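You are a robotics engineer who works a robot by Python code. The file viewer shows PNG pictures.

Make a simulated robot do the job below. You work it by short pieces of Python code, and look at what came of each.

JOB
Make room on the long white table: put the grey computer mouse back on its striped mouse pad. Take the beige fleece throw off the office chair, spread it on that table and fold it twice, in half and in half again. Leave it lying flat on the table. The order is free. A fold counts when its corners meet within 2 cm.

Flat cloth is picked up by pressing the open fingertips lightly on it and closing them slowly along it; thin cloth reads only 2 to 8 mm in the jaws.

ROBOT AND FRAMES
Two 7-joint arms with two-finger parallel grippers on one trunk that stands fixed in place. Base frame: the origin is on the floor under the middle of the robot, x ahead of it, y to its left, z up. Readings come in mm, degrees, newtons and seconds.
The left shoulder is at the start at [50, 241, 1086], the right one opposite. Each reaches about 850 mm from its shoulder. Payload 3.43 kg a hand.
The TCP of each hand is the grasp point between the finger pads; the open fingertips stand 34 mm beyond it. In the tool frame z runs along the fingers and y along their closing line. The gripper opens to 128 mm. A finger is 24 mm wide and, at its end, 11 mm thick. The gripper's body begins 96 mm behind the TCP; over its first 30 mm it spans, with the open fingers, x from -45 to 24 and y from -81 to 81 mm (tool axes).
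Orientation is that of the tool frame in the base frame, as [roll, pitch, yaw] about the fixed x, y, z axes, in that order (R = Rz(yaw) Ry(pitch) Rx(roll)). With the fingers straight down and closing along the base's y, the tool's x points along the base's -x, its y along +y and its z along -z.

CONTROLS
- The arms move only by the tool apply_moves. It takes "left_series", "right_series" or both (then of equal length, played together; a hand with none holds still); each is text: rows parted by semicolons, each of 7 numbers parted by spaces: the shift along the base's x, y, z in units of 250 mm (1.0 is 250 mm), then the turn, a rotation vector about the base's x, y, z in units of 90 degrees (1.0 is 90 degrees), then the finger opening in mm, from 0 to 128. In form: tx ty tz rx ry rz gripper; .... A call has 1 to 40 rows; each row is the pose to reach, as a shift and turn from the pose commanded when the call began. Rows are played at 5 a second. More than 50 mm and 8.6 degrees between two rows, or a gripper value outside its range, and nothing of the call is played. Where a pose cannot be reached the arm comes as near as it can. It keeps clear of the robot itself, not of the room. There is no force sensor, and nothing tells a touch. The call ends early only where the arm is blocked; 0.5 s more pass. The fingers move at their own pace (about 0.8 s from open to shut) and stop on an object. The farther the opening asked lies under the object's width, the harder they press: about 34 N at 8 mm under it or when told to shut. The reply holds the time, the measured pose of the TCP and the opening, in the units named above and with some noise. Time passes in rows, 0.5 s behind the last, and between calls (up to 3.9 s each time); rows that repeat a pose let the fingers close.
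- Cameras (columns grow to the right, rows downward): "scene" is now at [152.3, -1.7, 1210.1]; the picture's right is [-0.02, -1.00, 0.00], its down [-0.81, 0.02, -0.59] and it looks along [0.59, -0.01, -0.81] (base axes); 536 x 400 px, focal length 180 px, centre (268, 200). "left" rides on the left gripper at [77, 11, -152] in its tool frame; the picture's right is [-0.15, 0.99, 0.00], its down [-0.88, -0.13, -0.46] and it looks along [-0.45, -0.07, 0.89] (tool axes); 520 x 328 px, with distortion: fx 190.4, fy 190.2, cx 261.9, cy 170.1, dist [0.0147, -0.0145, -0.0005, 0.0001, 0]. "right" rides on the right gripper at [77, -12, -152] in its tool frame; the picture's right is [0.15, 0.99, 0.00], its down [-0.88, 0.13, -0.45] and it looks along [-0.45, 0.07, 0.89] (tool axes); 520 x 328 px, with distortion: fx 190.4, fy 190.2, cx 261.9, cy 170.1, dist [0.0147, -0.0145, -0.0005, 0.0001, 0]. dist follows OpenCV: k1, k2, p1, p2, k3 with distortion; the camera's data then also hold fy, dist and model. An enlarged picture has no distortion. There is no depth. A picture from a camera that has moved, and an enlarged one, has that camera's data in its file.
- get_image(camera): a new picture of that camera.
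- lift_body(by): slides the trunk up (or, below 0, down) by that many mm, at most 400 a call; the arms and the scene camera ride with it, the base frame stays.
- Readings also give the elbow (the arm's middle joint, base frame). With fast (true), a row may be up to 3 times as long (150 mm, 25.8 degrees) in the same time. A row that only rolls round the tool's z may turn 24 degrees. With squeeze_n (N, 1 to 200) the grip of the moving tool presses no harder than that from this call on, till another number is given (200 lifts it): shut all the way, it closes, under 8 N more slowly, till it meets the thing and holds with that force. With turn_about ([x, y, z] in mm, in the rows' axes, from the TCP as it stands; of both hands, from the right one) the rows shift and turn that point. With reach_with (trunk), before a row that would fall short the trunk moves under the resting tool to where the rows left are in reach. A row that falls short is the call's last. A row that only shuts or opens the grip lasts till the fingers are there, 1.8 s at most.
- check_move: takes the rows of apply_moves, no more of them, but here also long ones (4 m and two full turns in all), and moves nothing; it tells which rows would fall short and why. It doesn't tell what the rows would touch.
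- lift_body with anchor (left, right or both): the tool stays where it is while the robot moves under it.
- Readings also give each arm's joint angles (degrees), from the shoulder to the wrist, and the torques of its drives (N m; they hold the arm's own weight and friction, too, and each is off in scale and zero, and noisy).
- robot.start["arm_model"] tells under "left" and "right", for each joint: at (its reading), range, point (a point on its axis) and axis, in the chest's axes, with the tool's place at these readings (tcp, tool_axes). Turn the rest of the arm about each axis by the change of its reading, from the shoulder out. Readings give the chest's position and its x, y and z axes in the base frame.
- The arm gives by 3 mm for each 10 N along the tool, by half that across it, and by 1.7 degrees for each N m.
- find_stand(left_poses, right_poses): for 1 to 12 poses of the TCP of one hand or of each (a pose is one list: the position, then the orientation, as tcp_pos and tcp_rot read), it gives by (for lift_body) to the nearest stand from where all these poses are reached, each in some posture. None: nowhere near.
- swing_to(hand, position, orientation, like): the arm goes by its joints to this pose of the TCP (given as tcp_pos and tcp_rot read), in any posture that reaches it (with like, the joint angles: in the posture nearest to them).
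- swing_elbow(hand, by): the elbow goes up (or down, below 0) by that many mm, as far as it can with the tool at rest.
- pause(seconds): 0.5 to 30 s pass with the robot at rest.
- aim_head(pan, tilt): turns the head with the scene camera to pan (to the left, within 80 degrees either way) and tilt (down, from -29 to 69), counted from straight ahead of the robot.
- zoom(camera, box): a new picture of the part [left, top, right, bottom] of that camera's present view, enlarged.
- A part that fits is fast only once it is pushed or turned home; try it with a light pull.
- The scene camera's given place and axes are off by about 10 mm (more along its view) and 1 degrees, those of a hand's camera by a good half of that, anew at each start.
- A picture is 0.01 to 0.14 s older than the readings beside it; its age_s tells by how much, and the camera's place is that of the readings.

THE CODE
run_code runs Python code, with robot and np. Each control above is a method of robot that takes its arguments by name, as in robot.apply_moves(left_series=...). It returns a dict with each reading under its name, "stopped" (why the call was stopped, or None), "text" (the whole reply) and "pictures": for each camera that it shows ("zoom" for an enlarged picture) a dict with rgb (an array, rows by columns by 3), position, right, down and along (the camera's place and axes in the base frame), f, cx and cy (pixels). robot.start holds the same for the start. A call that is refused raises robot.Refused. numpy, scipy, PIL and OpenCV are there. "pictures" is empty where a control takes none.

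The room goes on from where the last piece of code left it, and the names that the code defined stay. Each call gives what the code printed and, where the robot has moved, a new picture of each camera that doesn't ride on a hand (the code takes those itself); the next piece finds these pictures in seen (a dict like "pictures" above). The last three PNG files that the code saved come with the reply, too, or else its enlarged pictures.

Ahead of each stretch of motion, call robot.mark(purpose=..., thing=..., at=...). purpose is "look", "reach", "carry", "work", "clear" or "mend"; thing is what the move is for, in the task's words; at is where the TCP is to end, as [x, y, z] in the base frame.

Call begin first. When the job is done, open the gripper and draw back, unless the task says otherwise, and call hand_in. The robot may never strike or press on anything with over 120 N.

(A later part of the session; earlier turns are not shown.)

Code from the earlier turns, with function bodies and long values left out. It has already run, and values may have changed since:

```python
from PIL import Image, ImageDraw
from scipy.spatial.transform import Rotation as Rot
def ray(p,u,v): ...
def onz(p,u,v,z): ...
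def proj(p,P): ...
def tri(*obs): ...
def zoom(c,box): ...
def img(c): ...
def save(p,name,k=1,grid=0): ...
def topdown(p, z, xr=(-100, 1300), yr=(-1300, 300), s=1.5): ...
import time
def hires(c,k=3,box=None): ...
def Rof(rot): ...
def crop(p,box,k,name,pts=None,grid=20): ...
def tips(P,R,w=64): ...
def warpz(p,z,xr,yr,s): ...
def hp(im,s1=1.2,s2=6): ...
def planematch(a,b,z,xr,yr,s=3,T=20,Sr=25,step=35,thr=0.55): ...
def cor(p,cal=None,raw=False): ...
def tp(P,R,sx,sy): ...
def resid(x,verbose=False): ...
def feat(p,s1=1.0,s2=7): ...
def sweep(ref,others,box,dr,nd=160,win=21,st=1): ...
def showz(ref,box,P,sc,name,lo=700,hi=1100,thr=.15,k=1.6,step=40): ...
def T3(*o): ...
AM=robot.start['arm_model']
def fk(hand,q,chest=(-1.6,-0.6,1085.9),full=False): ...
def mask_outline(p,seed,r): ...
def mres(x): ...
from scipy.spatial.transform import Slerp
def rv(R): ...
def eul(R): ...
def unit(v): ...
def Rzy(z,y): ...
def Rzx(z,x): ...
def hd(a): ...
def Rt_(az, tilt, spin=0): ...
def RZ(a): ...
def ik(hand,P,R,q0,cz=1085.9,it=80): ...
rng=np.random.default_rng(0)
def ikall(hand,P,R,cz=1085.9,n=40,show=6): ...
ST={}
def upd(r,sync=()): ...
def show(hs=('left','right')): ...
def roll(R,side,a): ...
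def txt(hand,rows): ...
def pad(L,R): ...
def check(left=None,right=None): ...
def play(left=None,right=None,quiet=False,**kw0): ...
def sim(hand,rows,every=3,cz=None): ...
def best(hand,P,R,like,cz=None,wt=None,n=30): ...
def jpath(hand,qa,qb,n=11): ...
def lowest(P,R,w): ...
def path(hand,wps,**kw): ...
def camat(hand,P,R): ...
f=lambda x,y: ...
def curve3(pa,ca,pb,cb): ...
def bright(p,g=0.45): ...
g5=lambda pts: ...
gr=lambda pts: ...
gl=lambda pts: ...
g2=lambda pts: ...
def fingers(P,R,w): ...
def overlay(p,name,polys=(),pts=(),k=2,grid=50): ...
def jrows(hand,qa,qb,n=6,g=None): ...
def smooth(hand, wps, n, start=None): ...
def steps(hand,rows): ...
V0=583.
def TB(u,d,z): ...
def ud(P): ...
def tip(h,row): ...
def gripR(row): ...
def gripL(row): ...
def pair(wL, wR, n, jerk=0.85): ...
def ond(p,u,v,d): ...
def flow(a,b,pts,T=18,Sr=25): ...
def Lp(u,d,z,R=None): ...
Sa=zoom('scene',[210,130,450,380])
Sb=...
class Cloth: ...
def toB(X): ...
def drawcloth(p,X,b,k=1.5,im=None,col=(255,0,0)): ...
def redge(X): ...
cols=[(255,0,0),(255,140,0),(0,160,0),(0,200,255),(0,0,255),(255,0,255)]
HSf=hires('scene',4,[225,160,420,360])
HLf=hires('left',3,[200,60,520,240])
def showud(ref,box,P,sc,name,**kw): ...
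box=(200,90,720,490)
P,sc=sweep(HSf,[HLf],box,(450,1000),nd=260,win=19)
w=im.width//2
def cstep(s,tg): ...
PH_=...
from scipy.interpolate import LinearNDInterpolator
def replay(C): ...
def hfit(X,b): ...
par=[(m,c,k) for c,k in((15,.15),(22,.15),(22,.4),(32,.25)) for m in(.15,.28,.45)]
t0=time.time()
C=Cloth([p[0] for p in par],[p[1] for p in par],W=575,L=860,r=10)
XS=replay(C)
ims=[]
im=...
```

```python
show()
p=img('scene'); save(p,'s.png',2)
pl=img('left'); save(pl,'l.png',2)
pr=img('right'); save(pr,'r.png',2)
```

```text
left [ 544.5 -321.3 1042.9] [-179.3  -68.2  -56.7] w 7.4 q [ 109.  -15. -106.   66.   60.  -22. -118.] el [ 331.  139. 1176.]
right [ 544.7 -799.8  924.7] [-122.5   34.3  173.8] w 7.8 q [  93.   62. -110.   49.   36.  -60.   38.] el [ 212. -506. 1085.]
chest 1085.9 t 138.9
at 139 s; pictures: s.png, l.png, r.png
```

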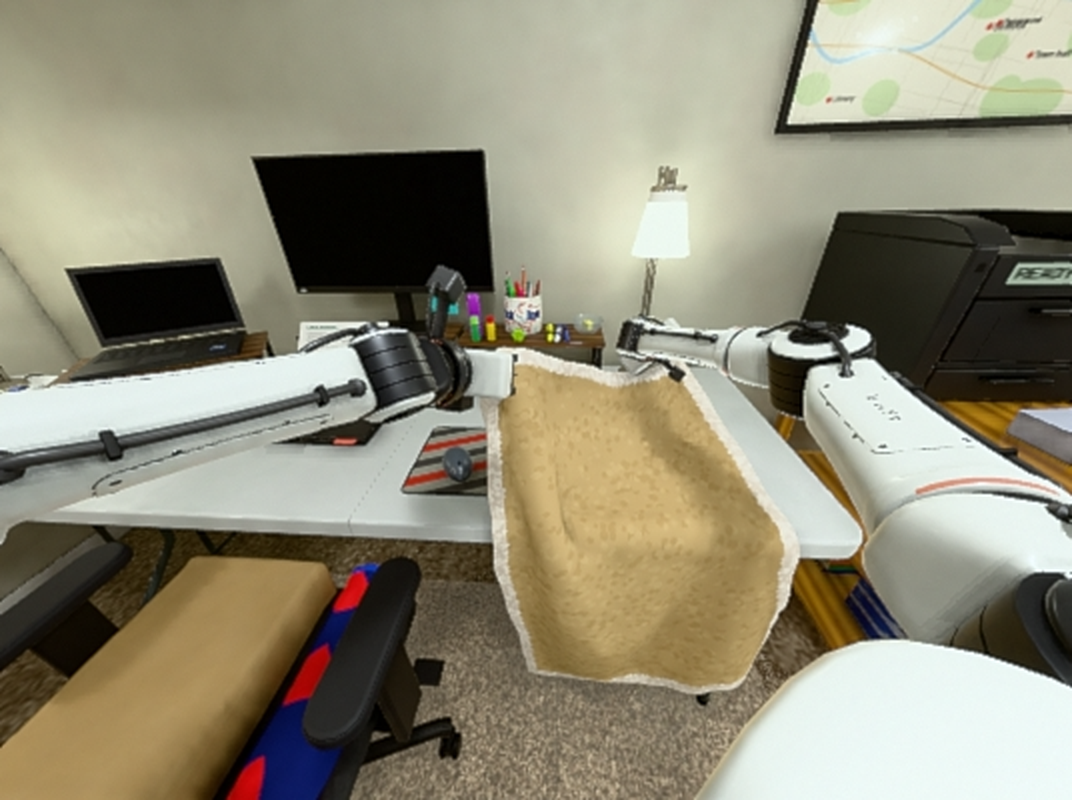

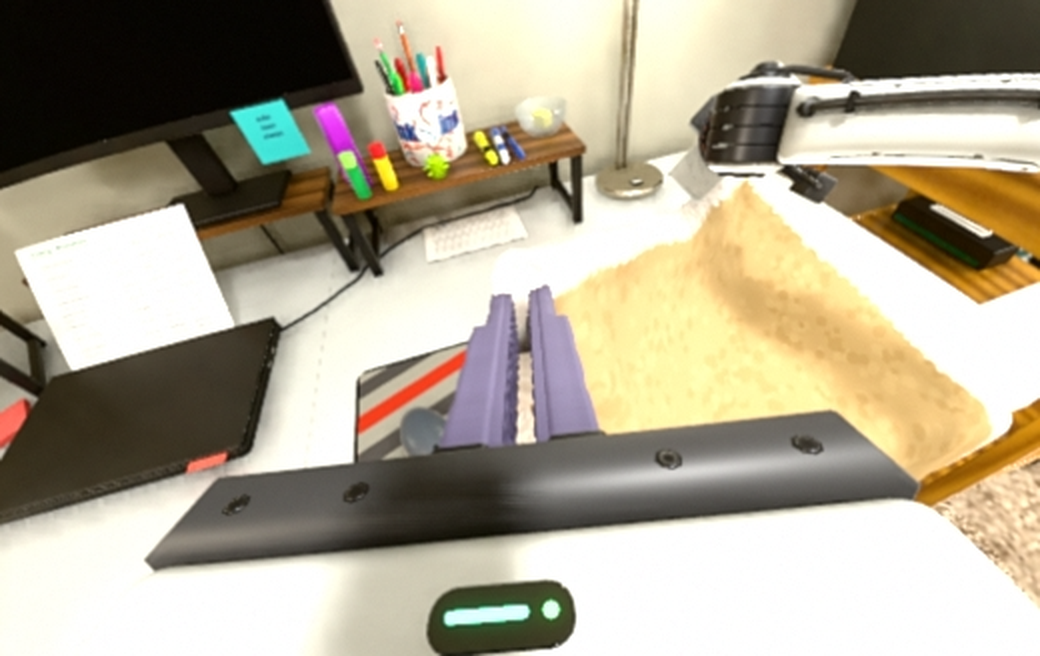

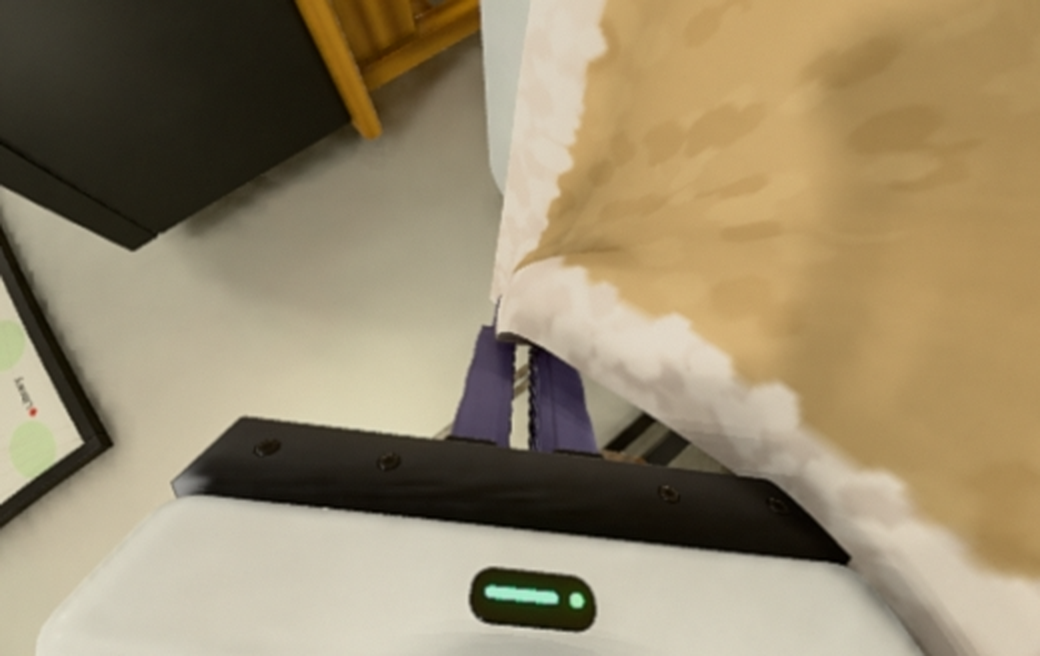

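```python
import inspect,os,time
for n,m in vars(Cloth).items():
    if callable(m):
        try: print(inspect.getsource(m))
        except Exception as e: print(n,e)
print(V0,os.cpu_count())
```

```text
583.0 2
at 139 s; pictures: none, as the robot has not moved
```

```python
import shutil
print(shutil.which('gcc'),shutil.which('cc'))
print(AM['left']['range'],AM['right']['range'])
cz=1229
for z in (1680,1640,1550,1450,1350,1250,1150):
    o=[]
    for tl in (70,90,105,120):
        bd=None
        for az in (-57,-70):
            R=Rt_(az,tl);q=ST['left']['q'].copy();q[0]+=30
            for d in range(-150,160,10):
                q2,a,b=ik('left',Lp(-140,d,z,R),R,q,cz)
                if a<1 and b<.5 and q2[3]>25:
                    q=q2
                    if bd is None or d>bd[0]: bd=(d,az,np.round(q2).astype(int).tolist())
                elif d>-100: break
        o.append((tl,bd))
    print(z);[print('   ',x) for x in o]
```

```text
None None
[[-66.0, 170.0], [-23.0, 147.0], [-147.0, 147.0], [2.0, 144.0], [-164.0, 164.0], [-115.0, 115.0], [-172.0, 172.0]] [[-66.0, 170.0], [-23.0, 147.0], [-147.0, 147.0], [2.0, 144.0], [-164.0, 164.0], [-115.0, 115.0], [-172.0, 172.0]]
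1680
    (70, None)
    (90, (-60, -57, [146, -14, -79, 30, 118, -41, -171]))
    (105, (0, -57, [136, -20, -78, 29, 102, -19, -165]))
    (120, (10, -57, [125, -21, -71, 36, 5, -10, -83]))
1640
    (70, (-140, -57, [149, -12, -61, 27, 106, -73, -172]))
    (90, (-20, -57, [141, -17, -80, 31, 114, -36, -171]))
    (105, (30, -57, [133, -22, -85, 29, 104, -13, -162]))
    (120, (30, -57, [118, -23, -66, 39, -11, -11, -77]))
1550
    (70, (-40, -57, [141, -16, -79, 32, 116, -56, -172]))
    (90, (50, -57, [129, -22, -81, 31, 104, -27, -169]))
    (105, (70, -57, [126, -22, -95, 38, 32, -6, -89]))
    (120, (60, -57, [108, -23, -74, 44, -42, -17, -47]))
1450
    (70, (40, -57, [128, -23, -79, 31, 106, -46, -172]))
    (90, (90, -57, [126, -23, -104, 39, -75, 10, 27]))
    (105, (90, -57, [107, -21, -83, 48, -4, -14, -77]))
    (120, (80, -57, [102, -23, -90, 47, -54, -28, -28]))
1350
    (70, (70, -57, [121, -21, -92, 43, 103, -33, -162]))
    (90, (110, -57, [115, -23, -104, 46, 31, -9, -88]))
    (105, (110, -57, [94, -23, -85, 47, -38, -16, -54]))
    (120, (80, -57, [87, -22, -88, 50, -70, -33, -28]))
1250
    (70, (90, -57, [116, -23, -108, 49, 99, -19, -150]))
    (90, (120, -57, [97, -23, -97, 47, -1, -13, -77]))
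    (105, (110, -57, [82, -23, -88, 47, -62, -21, -38]))
    (120, (70, -57, [79, -22, -99, 49, -76, -43, -22]))
1150
    (70, (100, -57, [101, -23, -105, 49, 67, -17, -133]))
    (90, (110, -57, [83, -21, -97, 50, -30, -16, -62]))
    (105, (100, -57, [69, -23, -90, 43, -85, -25, -24]))
    (120, (50, -57, [69, -22, -108, 44, -82, -52, -16]))
at 139 s; pictures: none, as the robot has not moved
```

```python
def filt(rows,p0,dt,T,tau):
    # rows: (B,n,k) -> motion (steps,B,k); linear between rows, two lags of tau
    B,n,k=rows.shape;W=np.concatenate([p0[:,None],rows],1);N=int(T/dt);t=np.arange(N)*dt/.2
    i=np.minimum(t.astype(int),n-1);f=np.minimum(t-i,1)
    u=W[:,i]*(1-f)[None,:,None]+W[:,i+1]*f[None,:,None]
    from scipy.signal import lfilter
    out=np.empty_like(u)
    for tv in np.unique(tau):
        m=tau==tv;a=dt/(tv+dt);y=u[m]-p0[m][:,None]
        for _ in range(2): y=lfilter([a],[1,a-1],y,axis=1)
        out[m]=y+p0[m][:,None]
    return out.transpose(1,0,2)
def chain(rows,p0,mu,c,damp,kq,tau,T=3.2,n=22,L=850.,dt=.003,rec=False,x0=None):
    B=len(rows);h=L/(n-1);tr=filt(rows,p0,dt,T,tau)
    x=np.zeros((2,n,B));x[0]=p0[:,0];x[1]=p0[:,1]-np.arange(n)[:,None]*h
    if x0 is not None: x=x0.copy()
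    v=np.zeros_like(x)
    w=np.ones((n,1));w[0]=0;w[-1]=1.0;mx=np.full(B,-1e9);R=[];hit=np.zeros(B);mxhi=np.full(B,-1e9)
    for s in range(len(tr)):
        d=(x[:,2:]-2*x[:,1:-1]+x[:,:-2])*(9810*c**3/h**4);a=np.zeros_like(x);a[:,2:]-=d;a[:,:-2]-=d;a[:,1:-1]+=2*d;a[1]-=9810
        t=np.gradient(x,axis=1);t/=np.hypot(t[0],t[1]);vn=-v[0]*t[1]+v[1]*t[0];f=-kq*vn*np.abs(vn);a[0]+=-f*t[1];a[1]+=f*t[0]
        v=(v+a*dt)*(1-damp*dt);xo=x;x=x+v*dt;x[:,0]=tr[s].T
        for it in range(5):
            for k in(0,1):
                A=slice(k,n-1,2);Bb=slice(k+1,n,2);d=x[:,Bb]-x[:,A];l=np.hypot(d[0],d[1]);d*=(l-h)/l/(w[A]+w[Bb]);x[:,A]+=d*w[A];x[:,Bb]-=d*w[Bb]
        q=np.stack([np.maximum(x[0],25),np.clip(x[1],717,718)]);nn=x-q;ds=np.hypot(nn[0],nn[1])+1e-9;pen=np.maximum(32-ds,0)*w;nn/=ds
        hit=np.maximum(hit,((pen>0)&(x[0]<25))[-3:].any(0))
        x+=nn*pen;tt=-(x[0]-xo[0])*nn[1]+(x[1]-xo[1])*nn[0];tt=np.clip(tt,-mu*pen,mu*pen);x[0]+=tt*nn[1];x[1]-=tt*nn[0]
        v=(x-xo)/dt;mx=np.maximum(mx,x[0].max(0));mxhi=np.maximum(mxhi,np.where(x[1]>850,x[0],-1e9).max(0))
        if rec and s%33==0:R.append(x.copy())
    return (x,mx,hit,mxhi,R) if rec else (x,mx,hit,mxhi)
def draw2(R,b,im=None,ox=0,s=.35):
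    d=ImageDraw.Draw(im);f=lambda a,z:(ox+(a+420)*s,(1750-z)*s)
    d.line([f(3,695),f(3,740),f(600,740)],fill=(0,0,0),width=2);d.line([f(539,740),f(539,890),f(600,890)],fill=(0,0,0))
    for k,x in enumerate(R):
        col=(int(255*k/len(R)),0,int(255-255*k/len(R)));d.line([f(*x[:,i,b]) for i in range(x.shape[1])],fill=col)
def dmaxL(z): return np.interp(z,[1150,1350,1450,1550,1640,1680],[65,60,50,25,-15,-45])
def mk(P):
    # P: d0,z0,tf (forward time),t1 (drop start),td (drop time),zend
    t=np.arange(1,13)*.2;out=[]
    for d0,z0,tf,t1,td,ze in P:
        z=z0+(ze-z0)*np.clip((t-t1)/td,0,1);d=np.minimum(d0+(65-d0)*np.clip(t/tf,0,1),dmaxL(z));out.append(np.c_[d,z])
    return np.array(out),np.array(P)[:,:2].astype(float)
import itertools
G=[(d0,1630,tf,t1,td,ze) for d0 in(-200,-260) for tf in(.4,.5,.6) for t1 in(.2,.4,.5,.6,.7,.8) for td,ze in((.6,1210),(.7,1130),(.8,1210))]
rows,p0=mk(G);B=len(G);t0=time.time();res={}
for nm,(mu,dm,kq) in dict(a=(.2,.1,0),b=(.2,.6,0),c=(.2,.1,.002)).items():
    res[nm]=chain(rows,p0,mu,20.,dm,kq,np.full(B,.08))
print(time.time()-t0)
o=np.argsort(-res['b'][0][0,-1])
for i in o[:20]: print(G[i],[(int(r[0][0,-1,i]),int(r[1][i]),int(r[2][i])) for r in res.values()])
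```

```text
5.605509281158447
(-260, 1630, 0.4, 0.7, 0.6, 1210) [(380, 381, 0), (320, 323, 0), (86, 167, 1)]
(-260, 1630, 0.4, 0.7, 0.7, 1130) [(381, 383, 0), (318, 320, 0), (87, 169, 1)]
(-260, 1630, 0.5, 0.8, 0.7, 1130) [(358, 368, 0), (308, 318, 0), (253, 253, 0)]
(-260, 1630, 0.4, 0.7, 0.8, 1210) [(348, 354, 0), (304, 306, 0), (126, 208, 0)]
(-260, 1630, 0.6, 0.8, 0.7, 1130) [(343, 351, 0), (303, 307, 0), (159, 200, 0)]
(-260, 1630, 0.4, 0.8, 0.7, 1130) [(352, 366, 0), (303, 319, 0), (-33, 252, 1)]
(-260, 1630, 0.4, 0.8, 0.6, 1210) [(350, 364, 0), (301, 316, 0), (-46, 249, 1)]
(-260, 1630, 0.5, 0.8, 0.6, 1210) [(360, 366, 0), (301, 316, 0), (249, 251, 0)]
(-260, 1630, 0.6, 0.8, 0.6, 1210) [(341, 349, 0), (299, 304, 0), (160, 202, 0)]
(-260, 1630, 0.5, 0.8, 0.8, 1210) [(323, 343, 0), (292, 296, 0), (231, 233, 0)]
(-260, 1630, 0.4, 0.8, 0.8, 1210) [(314, 344, 0), (286, 292, 0), (229, 231, 0)]
(-260, 1630, 0.6, 0.8, 0.8, 1210) [(319, 323, 0), (277, 281, 0), (224, 228, 0)]
(-200, 1630, 0.4, 0.7, 0.7, 1130) [(312, 315, 0), (262, 262, 0), (72, 155, 1)]
(-200, 1630, 0.4, 0.7, 0.6, 1210) [(309, 310, 0), (262, 262, 0), (79, 160, 1)]
(-200, 1630, 0.4, 0.8, 0.6, 1210) [(292, 299, 0), (261, 261, 0), (213, 215, 0)]
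(-200, 1630, 0.4, 0.8, 0.7, 1130) [(292, 300, 0), (256, 257, 0), (214, 216, 0)]
(-200, 1630, 0.4, 0.7, 0.8, 1210) [(286, 289, 0), (247, 250, 0), (193, 198, 0)]
(-200, 1630, 0.5, 0.8, 0.7, 1130) [(294, 299, 0), (244, 260, 0), (20, 219, 1)]
(-200, 1630, 0.4, 0.8, 0.8, 1210) [(262, 272, 0), (236, 236, 0), (203, 204, 0)]
(-260, 1630, 0.5, 0.7, 0.8, 1210) [(353, 355, 0), (236, 277, 0), (98, 183, 1)]
at 139 s; pictures: none, as the robot has not moved
```

```python
def dmaxL(z): return np.interp(z,[1150,1350,1450,1550,1640,1680,1700],[65,60,50,25,-15,-45,-65])
def feas(X,p0,dmin=-215,vmax=135,vd=110,ztop=1690,zmin=1200):
    X=X.copy();prev=np.repeat(p0[None],len(X),0)
    for k in range(X.shape[1]):
        x=X[:,k];x[:,1]=np.clip(x[:,1],zmin,ztop)
        for _ in range(3):
            x[:,0]=np.clip(x[:,0],dmin,dmaxL(x[:,1]));dd=x-prev;dd[:,0]=np.clip(dd[:,0],-vd,vd);l=np.linalg.norm(dd,axis=1,keepdims=True);x=prev+dd*np.minimum(1,vmax/np.maximum(l,1e-9))
        X[:,k]=x;prev=x
    return X
def evalu(X,p0,ENS,T=4.2,**kw):
    B=len(X);E=len(ENS);e=np.repeat(np.array(ENS),B,0)
    x,mx,hit,mxhi=chain(np.tile(X,(E,1,1)),np.repeat(p0[None],B*E,0),e[:,0],e[:,1],e[:,2],e[:,3],e[:,4],T=T,**kw)
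    return x.reshape(2,-1,E,B),mx.reshape(E,B),hit.reshape(E,B),mxhi.reshape(E,B)
def opt(X0,p0,ENS,target,it=12,B=48,sig=25,wt=None,T=4.0,**kw):
    m=X0.copy();n=len(m);K=np.exp(-.5*(np.subtract.outer(np.arange(n),np.arange(n))/.9)**2);K/=np.sqrt((K*K).sum(1))[:,None];bb=(1e9,None)
    wt=np.ones(len(ENS)) if wt is None else np.array(wt)
    for i in range(it):
        X=m[None]+np.einsum('ij,bjk->bik',K,rng.normal(0,sig,(B,n,2)));X[0]=m
        if bb[1] is not None:X[1]=bb[1]
        X=feas(X,p0,**kw);x,mx,hit,mxhi=evalu(X,p0,ENS,T=T,L=LL)
        tipd=x[0,-1];W=np.concatenate([np.repeat(p0[None,None],B,0),np.repeat(p0[None,None],B,0),X,X[:,-1:]],1)
        acc=(np.diff(W,2,axis=1)**2).sum((1,2))
        c=(wt[:,None]*(np.abs(tipd-target)+3*(x[0].max(0)-tipd)+3*np.maximum(mx-500,0)+80*hit)).sum(0)/wt.sum()+acc*4e-4
        o=np.argsort(c);w=np.log(B/4+.5)-np.log(np.arange(1,B//4+1));m=(X[o[:B//4]]*w[:,None,None]).sum(0)/w.sum();sig*=.92
        if c[o[0]]<bb[0]:bb=(c[o[0]],X[o[0]].copy(),tipd[:,o[0]].round(),mx[:,o[0]].round(),hit[:,o[0]])
    print(round(bb[0]),bb[2:]);return bb[1]
LL=880.
p0=np.array([-50.,1680])
X0=np.array([[-80,1680],[-140,1680],[-195,1680],[-215,1680],[-170,1680],[-80,1680],[-45,1680],[-40,1670],[10,1550],[50,1420],[60,1290],[60,1220],[60,1220]],float)
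ENS=[(.2,20,.1,0,.08),(.3,20,.5,0,.11),(.2,20,.1,.0007,.08)]
t0=time.time();Xs=opt(X0,p0,ENS,450);print(time.time()-t0);print(Xs.round().tolist())
E2=ENS+[(.2,20,.1,.002,.08),(.2,20,1.5,0,.08)];e=np.array(E2)
x,mx,hit,mxhi,R=chain(np.repeat(Xs[None],5,0),np.repeat(p0[None],5,0),e[:,0],e[:,1],e[:,2],e[:,3],e[:,4],T=4,rec=True,L=LL)
print(x[0,-1].round(),mx.round(),hit)
im=Image.new('RGB',(1900,400),'white')
for b in range(5): draw2(R,b,im,b*380)
im.save('c.png')
```

```text
98 (array([418., 344., 361.]), array([443., 347., 363.]), array([0., 0., 0.]))
34.268770933151245
[[-91.0, 1682.0], [-178.0, 1660.0], [-215.0, 1661.0], [-215.0, 1680.0], [-167.0, 1686.0], [-58.0, 1658.0], [-10.0, 1629.0], [-23.0, 1651.0], [10.0, 1585.0], [43.0, 1467.0], [47.0, 1334.0], [57.0, 1206.0], [57.0, 1200.0]]
[418. 344. 361. 126.  88.] [443. 347. 363. 215. 178.] [0. 0. 0. 1. 1.]
at 139 s; pictures: c.png
```

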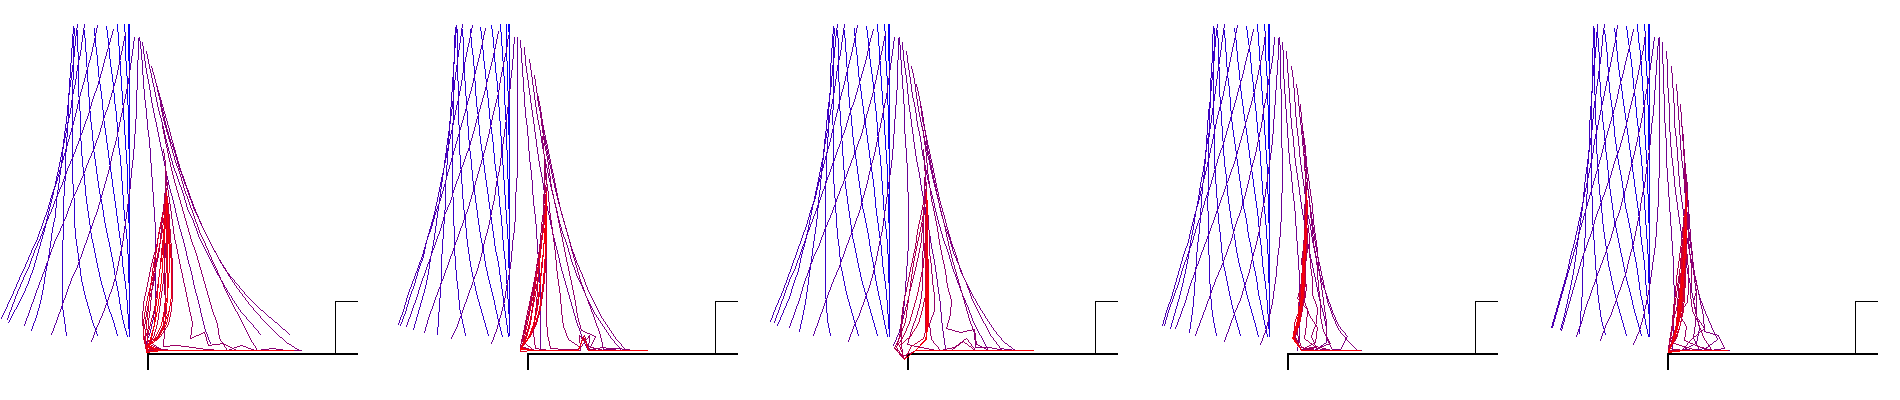

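```python
from scipy.spatial import cKDTree
def normals(x):
    a=np.gradient(x,axis=2);b=np.gradient(x,axis=3);n=np.stack([a[1]*b[2]-a[2]*b[1],a[2]*b[0]-a[0]*b[2],a[0]*b[1]-a[1]*b[0]]);return n/(np.sqrt((n*n).sum(0))+1e-9)
def selfc(s,x,x0):
    N=s.nx*s.ny;X=x.reshape(3,-1);X0=x0.reshape(3,-1);s.k=getattr(s,'k',0)+1
    if s.k%6==1 or not hasattr(s,'pp'):
        Y=X.T.copy();Y[:,0]+=np.repeat(np.arange(s.B)*5000.,N);p=cKDTree(Y).query_pairs(44,output_type='ndarray');a,b=p.T
        m=(np.abs(a%N//s.ny-b%N//s.ny)>=2)|(np.abs(a%s.ny-b%s.ny)>=2);a,b=a[m],b[m]
        n=normals(x).reshape(3,-1);na,nb=n[:,a],n[:,b];nn=na+nb*np.where((na*nb).sum(0)<0,-1,1);nn/=np.sqrt((nn*nn).sum(0))
        nn*=np.where(((X0[:,a]-X0[:,b])*nn).sum(0)<0,-1,1);s.pp=(a,b,nn)
    a,b,n=s.pp
    if not len(a): return
    d=X[:,a]-X[:,b];sep=(d*n).sum(0);t2=(d*d).sum(0)-sep*sep;w=np.maximum(0,1-t2/(.92*s.hx)**2);pen=s.th-sep;m=(w>0)&(pen>0)
    if not m.any(): return
    a,b,n,w,pen=a[m],b[m],n[:,m],w[m],np.minimum(pen[m],2.);M=X.shape[1];W=np.bincount(a,w,M)+np.bincount(b,w,M);k=w/np.maximum(np.maximum(W[a],W[b]),.5)
    rel=(X[:,a]-X0[:,a])-(X[:,b]-X0[:,b]);rel-=n*(rel*n).sum(0);l=np.sqrt((rel*rel).sum(0))+1e-12
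    c=(n*pen-rel*np.minimum(1,s.muc[a//N]*pen/l))*k*.5;ww=np.tile(s.w.ravel(),s.B)
    for i in range(3): X[i]+=(np.bincount(a,c[i],M)-np.bincount(b,c[i],M))*ww
def mkc(mu,c,ks=.2,muc=None,th=16.,damp=1.0):
    C=Cloth(mu,c,r=10.);C.ks=np.full(len(mu),ks);C.th=th;C.damp=damp;C.muc=np.array(muc or mu,float);return C
Cloth.selfc=selfc
def view(X,sz=420,marks=()):
    # top view with hidden surfaces, one tile per batch member
    B=X.shape[1];s=sz/1000.;im=Image.new('RGB',(sz*B,int(sz*.9)),'white');n=normals(X)
    for b in range(B):
        t=Image.new('RGB',(sz,int(sz*.9)),(235,235,235));d=ImageDraw.Draw(t)
        f=lambda p:((p[0]+350)*s,(600-p[1]-.35*min(p[2]-750,0)*-1)*s)
        d.rectangle([f((-400,600,750)),f((466,3,750))],fill='white');d.rectangle([f((-390,310,750)),f((-191,86,750))],outline='red');d.line([f((-400,540,750)),f((466,540,750))],fill='grey')
        x=X[:,b];Q=[(x[2,i:i+2,j:j+2].mean(),i,j) for i in range(x.shape[1]-1) for j in range(x.shape[2]-1)]
        for z,i,j in sorted(Q):
            nn=n[:,b,i:i+2,j:j+2].mean((1,2));sh=.55+.45*abs(nn@np.array([.35,-.35,.87]));base=(215,175,110) if nn[2]<0 else (130,170,215)
            if i in(0,x.shape[1]-2) or j in(0,x.shape[2]-2): base=tuple(.5*np.array(base)+(125 if z>735 else 60))
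            d.polygon([f(x[:,i,j]),f(x[:,i+1,j]),f(x[:,i+1,j+1]),f(x[:,i,j+1])],fill=tuple(int(v*sh) for v in base))
        for nm,p in(('C',x[:,0,0]),('B',x[:,-1,0]),('D',x[:,0,-1]),('A',x[:,-1,-1])): d.text(f(p),'%s%d'%(nm,p[2]),fill='red')
        im.paste(t,(b*sz,0))
    return im
def sheet(ims,name,horiz=True):
    if horiz:
        B=ims[0].width//int(ims[0].height/.9+.5);sz=ims[0].width//B;o=Image.new('RGB',(sz*len(ims),ims[0].height*B),'white')
        for k,i in enumerate(ims):
            for b in range(B): o.paste(i.crop((b*sz,0,b*sz+sz-3,i.height-3)),(k*sz,b*i.height))
    o.save(name)
C=mkc([.16,.28],[20.,20.]);t0=time.time();XS=replay(C);print(time.time()-t0);XF=XS['f'].copy()
KL=(0,0);KR=(C.nx-2,0);ims=[view(XF,360)]
def go(paths,T,hold=.3,pic=True):
    X=C.run(paths,T,hold)
    if pic: ims.append(view(X,360))
    return X
go({KL:[(-140,50,1300),(-130,30,1560)],KR:[(190,390,1250),(200,370,1520)]},3,1)
go({KL:[(-130,70,1300),(-120,70,1100)],KR:[(260,300,1270),(300,250,1070)]},3,.5)
go({KL:[(-110,65,830)],KR:[(310,290,800)]},2,.5)
go({KR:[(400,420,780)]},1.5,1.5)
sheet(ims,'c.png');print(time.time()-t0)
```

```text
13.875391960144043
30.056522607803345
at 139 s; pictures: c.png
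```

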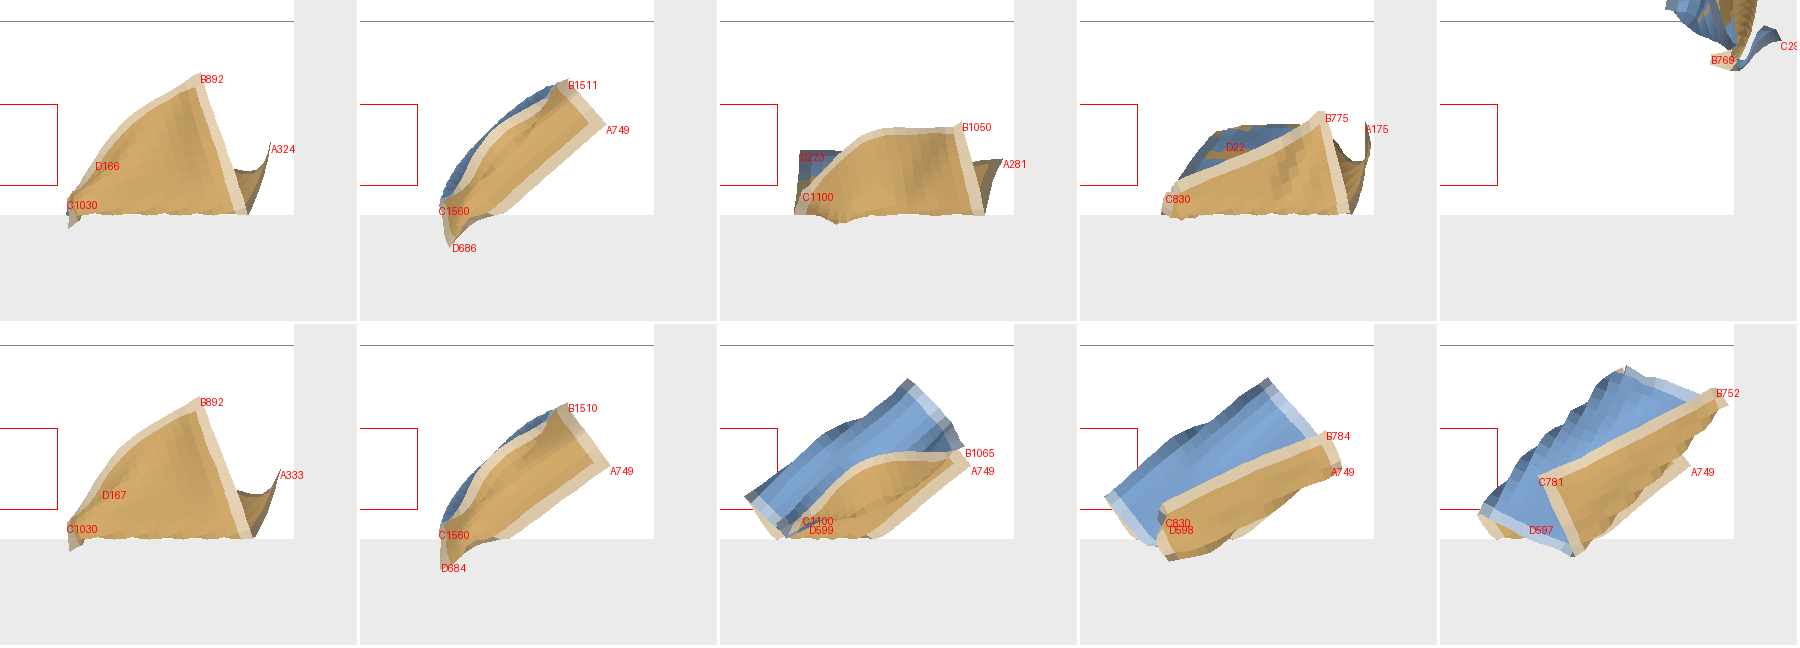

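```python
def view(X,sz=420,marks=()):
    B=X.shape[1];s=sz/1000.;im=Image.new('RGB',(sz*B,int(sz*.9)),'white');n=normals(X)
    for b in range(B):
        t=Image.new('RGB',(sz,int(sz*.9)),(235,235,235));d=ImageDraw.Draw(t)
        f=lambda p:((p[0]+350)*s,(600-p[1]-.5*min(p[2]-750,0))*s)
        d.rectangle([f((-400,600,750)),f((466,3,750))],fill='white');d.rectangle([f((-390,310,750)),f((-191,86,750))],outline='red');d.line([f((-400,540,750)),f((466,540,750))],fill='grey')
        d.line([f((135+845*np.sin(a),-377+845*np.cos(a),750)) for a in np.linspace(-.6,.6,20)],fill=(0,200,0))
        x=X[:,b];Q=[(x[2,i:i+2,j:j+2].mean(),i,j) for i in range(x.shape[1]-1) for j in range(x.shape[2]-1)]
        for z,i,j in sorted(Q):
            nn=n[:,b,i:i+2,j:j+2].mean((1,2));sh=.55+.45*abs(nn@np.array([.35,-.35,.87]));base=(215,175,110) if nn[2]<0 else (130,170,215)
            if i in(0,x.shape[1]-2) or j in(0,x.shape[2]-2): base=tuple(.5*np.array(base)+(125 if z>735 else 60))
            d.polygon([f(x[:,i,j]),f(x[:,i+1,j]),f(x[:,i+1,j+1]),f(x[:,i,j+1])],fill=tuple(int(v*sh) for v in base))
        for nm,p in(('C',x[:,0,0]),('B',x[:,-1,0]),('D',x[:,0,-1]),('A',x[:,-1,-1])): d.text(f(p),'%s%d'%(nm,p[2]),fill='red')
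        im.paste(t,(b*sz,0))
    return im
def reset(X): C.x=X.copy();C.v=np.zeros_like(X);C.k=0
reset(XF);ims=[];t0=time.time()
XT=go({KL:[(-150,30,1300),(-170,-60,1650)],KR:[(120,370,1250),(-60,330,1650)]},3,2)
go({KL:[(-170,-60,1600),(-120,-60,1520)],KR:[(-60,330,1600),(0,350,1520)]},1,0)
go({KL:[(0,-70,1380),(60,-90,1230)],KR:[(130,370,1380),(230,340,1230)]},1.5,0.3)
go({KL:[(20,-70,1020),(-60,-50,870)],KR:[(160,380,1020),(60,410,870)]},1.5,0.2)
go({KL:[(-150,-50,780)],KR:[(-50,410,790)]},1,1.5)
sheet(ims,'c.png');print(time.time()-t0)
```

```text
15.703658103942871
at 139 s; pictures: c.png
```

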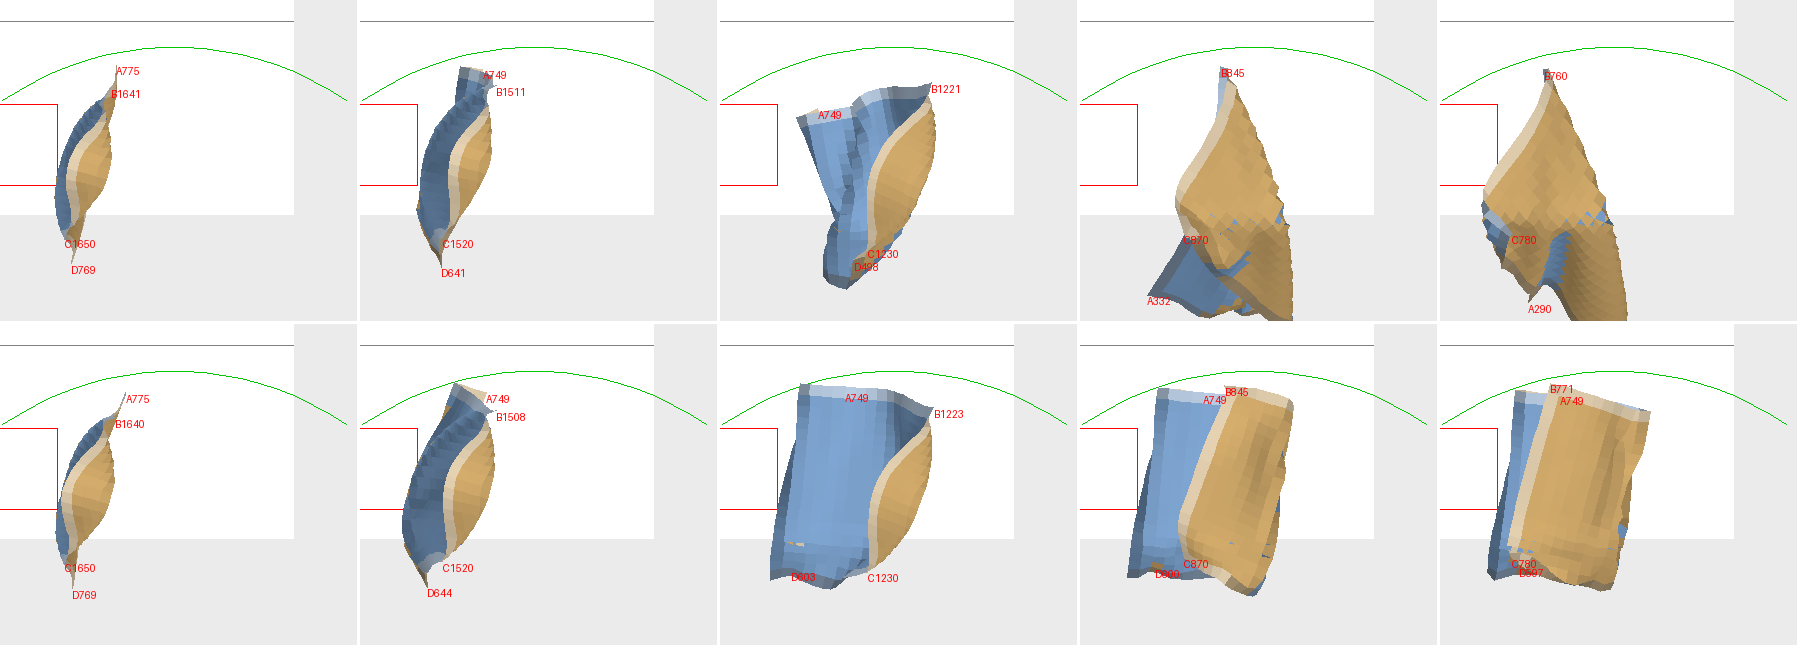

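```python
p0=np.array([-350.,1680])
X0=np.array([[-290,1680],[-150,1680],[-50,1680],[-40,1670],[10,1550],[50,1420],[60,1290],[60,1220],[60,1220]],float)
out={}
for nm,e in dict(none=(.2,20,.15,0,.09),lin=(.2,20,1.5,0,.09),quad=(.2,20,.15,.002,.09)).items():
    t0=time.time();out[nm]=opt(X0,p0,[e],470,it=14,B=100,T=3,dmin=-350,vmax=145,vd=140,sig=30);print(nm,time.time()-t0,out[nm].round().tolist())
```

```text
83 (array([412.]), array([415.]), array([0.]))
none 26.29569983482361 [[-273.0, 1670.0], [-137.0, 1637.0], [-12.0, 1624.0], [-26.0, 1654.0], [16.0, 1568.0], [44.0, 1429.0], [53.0, 1296.0], [47.0, 1212.0], [45.0, 1211.0]]
218 (array([282.]), array([284.]), array([0.]))
lin 26.567108154296875 [[-228.0, 1659.0], [-93.0, 1612.0], [-1.0, 1610.0], [-34.0, 1665.0], [-3.0, 1600.0], [22.0, 1461.0], [25.0, 1323.0], [36.0, 1205.0], [42.0, 1202.0]]
220 (array([275.]), array([280.]), array([0.]))
quad 27.465771913528442 [[-223.0, 1646.0], [-86.0, 1618.0], [-5.0, 1606.0], [-23.0, 1651.0], [-8.0, 1614.0], [24.0, 1478.0], [46.0, 1353.0], [39.0, 1240.0], [16.0, 1223.0]]
at 139 s; pictures: none, as the robot has not moved
```

```python
CZ=1229.
def Rp(u,d,z,R): return TB(u,d,z)-25*R[:,2]
def follow(hand,q,poses,n=6,cz=CZ,pr=True):
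    P0,R0=fk(hand,q,(-1.6,-.6,cz));out=[]
    for P,R in poses:
        sl=Slerp([0,1],Rot.from_matrix([R0,R]))
        for t in np.arange(1,n+1)/n: q,a,b=ik(hand,P0+(P-P0)*t,sl(t).as_matrix(),q,cz)
        pts=fk(hand,q,(-1.6,-.6,cz),True)[2];out.append(q.copy());P0,R0=P,R
        if pr: print('  ',np.round(q).astype(int),round(a,1),round(b,1),'el',ud(pts[3]).round(),'wr',ud(pts[5]).round())
    return np.array(out)
for oR in ([(-76,105,130),(-76,120,130),(-76,105,130),(-76,80,130)],[(-45,105,130),(-30,120,130),(-60,105,130),(-60,80,130)],[(-30,100,130),(0,105,130),(-45,100,130),(-50,80,130)],[(-45,105,90),(-30,120,90),(-60,105,90),(-60,80,90)]):
    print('R',oR);follow('right',ST['right']['q'],[(Rp(*p,Rt_(*o)),Rt_(*o)) for p,o in zip([(335,-30,1680),(325,-190,1680),(335,80,1630),(330,130,1210)],oR)],10)
for oL in ([(-57,100,0),(-57,120,0),(-57,100,0),(-57,70,0)],[(-65,105,0),(-95,115,0),(-65,100,0),(-65,75,0)],[(-70,110,0),(-110,110,0),(-70,105,0),(-70,80,0)]):
    print('L',oL);follow('left',ST['left']['q'],[(Lp(*p,Rt_(*o)),Rt_(*o)) for p,o in zip([(-135,-50,1680),(-135,-320,1680),(-135,-15,1630),(-135,55,1210)],oL)],10)
```

```text
R [(-76, 105, 130), (-76, 120, 130), (-76, 105, 130), (-76, 80, 130)]
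   [ 157   70  -70  103    6 -106  -42] 0.1 0.0 el [ 307. -147. 1348.] wr [ 205. -246. 1612.]
   [ 170   68  -68  123   11 -115  -52] 4.5 0.8 el [ 323. -169. 1364.] wr [ 212. -379. 1548.]
   [150  81 -79 101   6 -91 -28] 0.0 0.0 el [ 330. -142. 1289.] wr [ 205. -136. 1562.]
   [ 133  123 -110  130    4  -91   12] 0.0 0.0 el [ 403. -262. 1119.] wr [ 198.  -90. 1255.]
R [(-45, 105, 130), (-30, 120, 130), (-60, 105, 130), (-60, 80, 130)]
   [ 158   71  -49   95   36 -104  -51] 0.0 0.0 el [ 319. -153. 1342.] wr [ 335. -282. 1612.]
   [ 170   66  -38  104   52 -115  -45] 0.4 0.1 el [ 328. -175. 1367.] wr [ 383. -408. 1549.]
   [140  85 -57 101  24 -86 -36] 0.0 0.0 el [ 339. -146. 1270.] wr [ 270. -163. 1562.]
   [129 135 -99 131  20 -68  -2] 0.0 0.0 el [ 412. -325. 1096.] wr [ 263. -118. 1255.]
R [(-30, 100, 130), (0, 105, 130), (-45, 100, 130), (-50, 80, 130)]
   [ 163   65  -43   80   43 -109  -59] 0.0 0.0 el [ 312. -164. 1371.] wr [ 401. -278. 1635.]
   [ 170   65  -32   82   72 -115  -44] 36.3 6.9 el [ 328. -176. 1369.] wr [ 473. -335. 1578.]
   [147  82 -53  92  40 -89 -47] 0.0 0.0 el [ 336. -147. 1286.] wr [ 335. -177. 1585.]
   [139 141 -96 128  36 -60 -24] 0.0 0.0 el [ 390. -334. 1055.] wr [ 308. -126. 1255.]
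R [(-45, 105, 90), (-30, 120, 90), (-60, 105, 90), (-60, 80, 90)]
   [ 159   71  -50   95   36 -104  -91] 0.0 0.0 el [ 319. -153. 1341.] wr [ 335. -282. 1612.]
   [ 170   66  -38  104   52 -115  -85] 0.4 0.1 el [ 328. -175. 1367.] wr [ 383. -408. 1549.]
   [140  85 -57 101  24 -86 -76] 0.0 0.0 el [ 339. -146. 1270.] wr [ 270. -163. 1562.]
   [129 135 -99 131  20 -68 -42] 0.0 0.0 el [ 412. -325. 1096.] wr [ 263. -118. 1255.]
L [(-57, 100, 0), (-57, 120, 0), (-57, 100, 0), (-57, 70, 0)]
   [ 140   -9  -78   47   92  -26 -148] 0.0 0.0 el [-293. -536. 1464.] wr [-190. -310. 1633.]
   [144  32 -70 115  36 -44 -79] 0.0 0.0 el [-418. -713. 1454.] wr [-184. -549. 1545.]
   [ 144  -10 -100   51   99  -12 -136] 0.0 0.0 el [-278. -540. 1472.] wr [-190. -275. 1583.]
   [ 123  -19 -118   67   60  -12  -99] 0.0 0.0 el [-296. -463. 1379.] wr [-188. -193. 1302.]
L [(-65, 105, 0), (-95, 115, 0), (-65, 100, 0), (-65, 75, 0)]
   [ 134   -6  -76   50  103  -17 -162] 0.0 0.0 el [-319. -528. 1445.] wr [-224. -295. 1610.]
   [ 109   23  -42   98  116  -23 -172] 0.0 0.0 el [-472. -603. 1337.] wr [-322. -477. 1566.]
   [ 128  -11  -71   47   99  -22 -168] 0.0 0.0 el [-316. -500. 1418.] wr [-226. -265. 1583.]
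   [ 105  -11 -101   67   63  -13 -132] 0.0 0.0 el [-357. -459. 1304.] wr [-224. -190. 1280.]
L [(-70, 110, 0), (-110, 110, 0), (-70, 105, 0), (-70, 80, 0)]
   [ 148   -7 -112   51   76   14 -100] 0.0 0.0 el [-285. -558. 1482.] wr [-242. -280. 1588.]
   [ 153   26 -112   81   65   55  -82] 0.0 0.0 el [-387. -707. 1480.] wr [-365. -427. 1588.]
   [ 146  -12 -119   48   71   17  -92] 0.0 0.0 el [-273. -537. 1471.] wr [-245. -251. 1560.]
   [ 103   -9 -103   65   66   -3 -138] 0.1 0.0 el [-365. -460. 1292.] wr [-247. -186. 1257.]
at 139 s; pictures: none, as the robot has not moved
```

```python
def cstep(s,tg):
    dt=s.dt;a=s.bend();a[2]-=9810
    if getattr(s,'kq',None) is not None:
        s.kk=getattr(s,'kk',0)+1
        if s.kk%5==1 or getattr(s,'nn',np.zeros(1)).shape!=s.x.shape: s.nn=normals(s.x)
        vn=(s.v*s.nn).sum(0);a-=s.nn*(s.kq[:,None,None]*vn*np.abs(vn))
    s.v+=a*dt;s.v*=(1-np.broadcast_to(s.damp,(s.B,))*dt)[:,None,None]
    lap=np.zeros_like(s.v);d=s.v[:,:,1:]-s.v[:,:,:-1];lap[:,:,1:]-=d;lap[:,:,:-1]+=d;d=s.v[...,1:]-s.v[...,:-1];lap[...,1:]-=d;lap[...,:-1]+=d;s.v+=.02*lap
    x0=s.x;x=x0+s.v*dt
    for (i,j),p in tg.items():
        p=np.asarray(p);x[:,:,i,j]=p[:,None] if p.ndim==1 else p.T
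    for n,(A,Bb,h,k) in list(enumerate(s.cons))+list(enumerate(s.cons[:4])):
        ia=(slice(None),slice(None))+A;ib=(slice(None),slice(None))+Bb
        d=x[ib]-x[ia];l=np.sqrt((d*d).sum(0));wa=s.w[(slice(None),)+A];wb=s.w[(slice(None),)+Bb];e=l-h
        if n>=4: e=np.where(e>0,e,e*.15)*s.ks[:,None,None]
        else: e=np.where(e>0,e,e*.15)
        d*=e/l/np.maximum(wa+wb,1e-9);x[ia]+=d*wa;x[ib]-=d*wb
    if getattr(s,'sc',True): s.selfc(x,x0)
    s.contact(x,x0);s.v=(x-x0)/dt;s.x=np.ascontiguousarray(x)
Cloth.step=cstep
def run_rows(C,rows,T,tau=.09,snap=()):
    # rows: {node:(B,n,3) or (n,3)}
    C.w=np.ones((1,C.nx,C.ny));tr={}
    for k,r in rows.items():
        r=np.array(r,float);r=np.repeat(r[None],C.B,0) if r.ndim==2 else r
        C.w[0,k[0],k[1]]=0;tr[k]=filt(r,C.x[:,:,k[0],k[1]].T.copy(),C.dt,T,np.full(C.B,tau))
    mx=np.full(C.B,-1e9);S=[];sn=[int(t/C.dt) for t in snap]
    for i in range(int(T/C.dt)):
        C.step({k:v[i] for k,v in tr.items()})
        if i%10==0: mx=np.maximum(mx,C.x[1].max((1,2)))
        if i in sn:S.append(C.x.copy())
    return mx,S
def hang(C,PL,PR):
    I,J=np.meshgrid(np.arange(C.nx),np.arange(C.ny),indexing='ij');PL=np.array(PL,float);PR=np.array(PR,float);e=(PR-PL)/(C.nx-2);nrm=np.array([-e[1],e[0],0]);nrm/=np.linalg.norm(nrm)
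    for k in range(3): C.x[k]=PL[k]+I*e[k]+nrm[k]*np.sin(I/(C.nx-2)*np.pi)*60*SG-(k==2)*J*C.hy
    C.v[:]=0;d0=C.damp;C.damp=6.;sc=getattr(C,'sc',True);C.sc=False;C.run({KL:[PL],KR:[PR]},.1,1.5);C.damp=d0;C.sc=sc;C.v[:]=0;return C.x.copy()
SG=1
C=mkc([.2]*3,[20.]*3);C.damp=np.array([.15,1.5,.15]);C.kq=np.array([0,0,.002]);C.sc=False
XH=hang(C,(-120,-330,1680),(265,-30,1680));print(XH[2,0,:,-1].round())
rl=[(-123,-220,1665),(-128,-90,1640),(-133,-10,1625),(-135,-20,1645),(-135,10,1585),(-135,40,1450),(-135,50,1310),(-135,55,1220)]
rr=[(285,20,1665),(305,90,1640),(320,140,1625),(320,140,1645),(325,140,1585),(335,130,1450),(340,110,1310),(345,100,1220)]
mx,S=run_rows(C,{KL:rl,KR:rr},3.2,snap=(.7,1.0,1.3,1.6,3.15));print(mx)
sheet([view(x,330) for x in S],'c.png')
```

```text
[795. 793. 790. 787. 784. 781. 779. 777. 777. 777. 778. 780. 782. 785. 789. 792. 795. 798. 801.]
[339.54 267.7  308.91]
at 139 s; pictures: c.png
```

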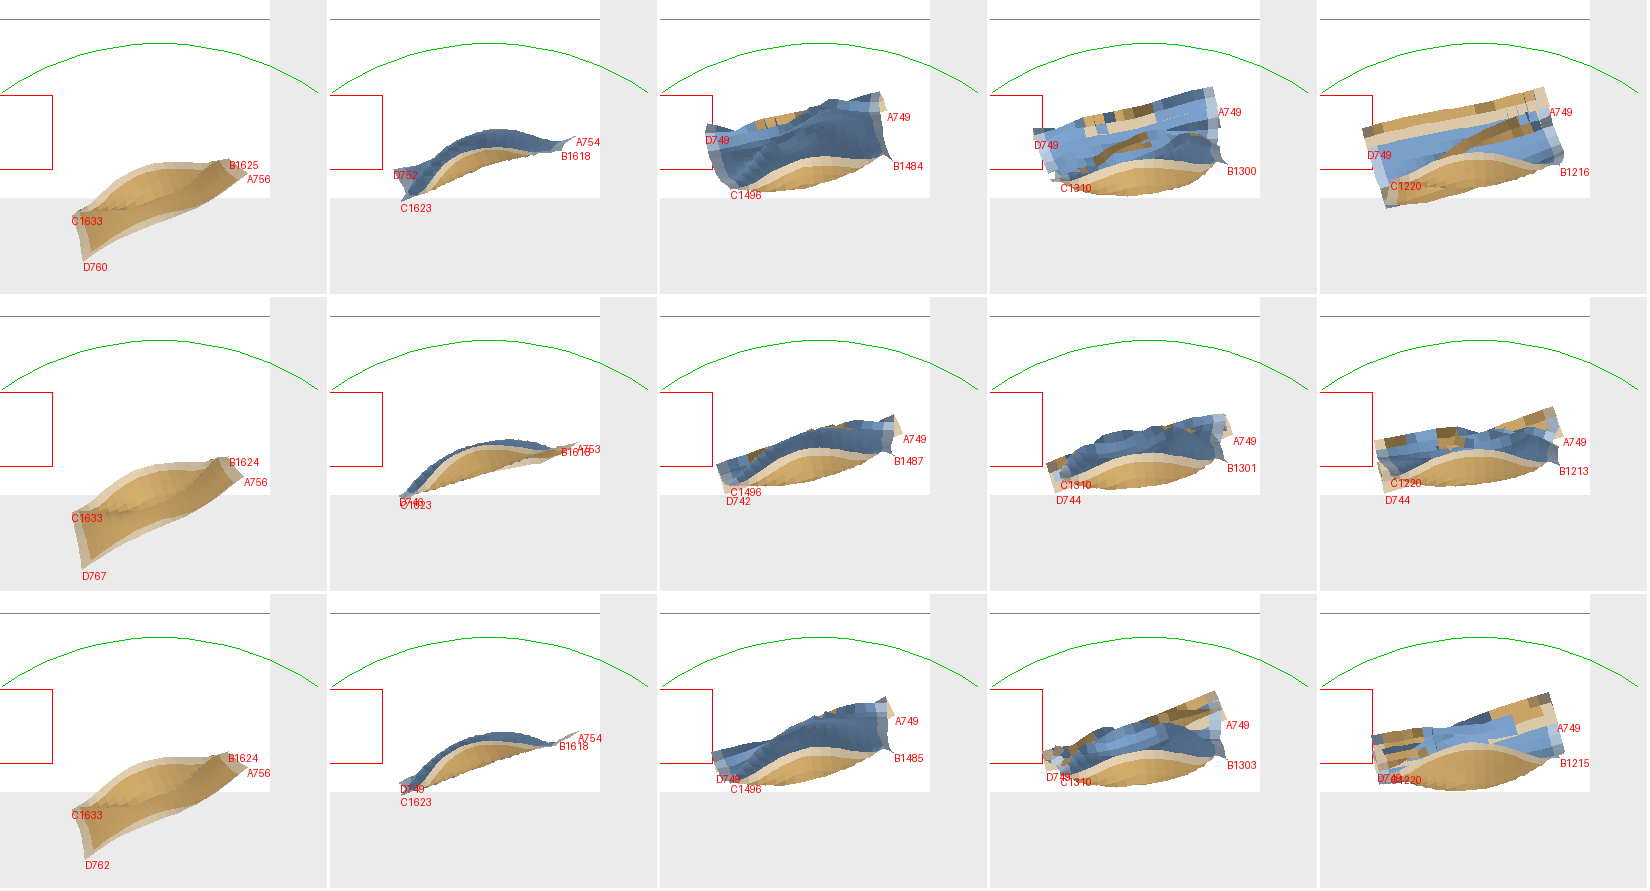

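```python
def stroke(t1,vz=700,L0=(-120,-330,1695),R0=(265,-30,1695),tf=.45,Rd=150,ze=1290,n=11):
    t=np.arange(1,n+1)*.2;z=np.maximum(L0[2]-np.clip(t-t1,0,9)*vz,ze);f=np.clip(t/tf,0,1)
    dl=np.minimum(L0[1]+(70-L0[1])*f*1.0,dmaxL(z));dl=np.minimum(dl,L0[1]+140*np.arange(1,n+1))
    dr=R0[1]+(Rd-R0[1])*np.clip(t/.4,0,1);ul=np.full(n,-125.);ur=ul+np.sqrt(485**2-(dr-dl)**2)
    return np.c_[ul,dl,z],np.c_[ur,dr,z]
C=mkc([.18]*9,[20.]*9);C.damp=np.tile([.15,1.5,.15],3);C.kq=np.tile([0,0,.002],3);C.sc=False
XH9=hang(C,(-120,-330,1695),(265,-30,1695))
RW=[stroke(t1) for t1 in(.6,.7,.8) for _ in range(3)]
t0=time.time();mx,S=run_rows(C,{KL:[r[0] for r in RW],KR:[r[1] for r in RW]},3.,snap=(1.3,2.95));print(mx.round(),time.time()-t0)
print(C.x[1,:,0,-1].round(),C.x[1,:,-1,-1].round())
X=S[-1];sheet([view(X[:,i*3:i*3+3],330) for i in range(3)]+[view(S[0][:,3:6],330)],'c.png')
```

```text
[390. 292. 308. 376. 301. 361. 357. 310. 355.] 6.218749761581421
[127. -23.  -5. 199.  -4.  42. 174.  29. 116.] [243.  42. 286. 329. 251. 310. 357. 273. 310.]
at 139 s; pictures: c.png
```

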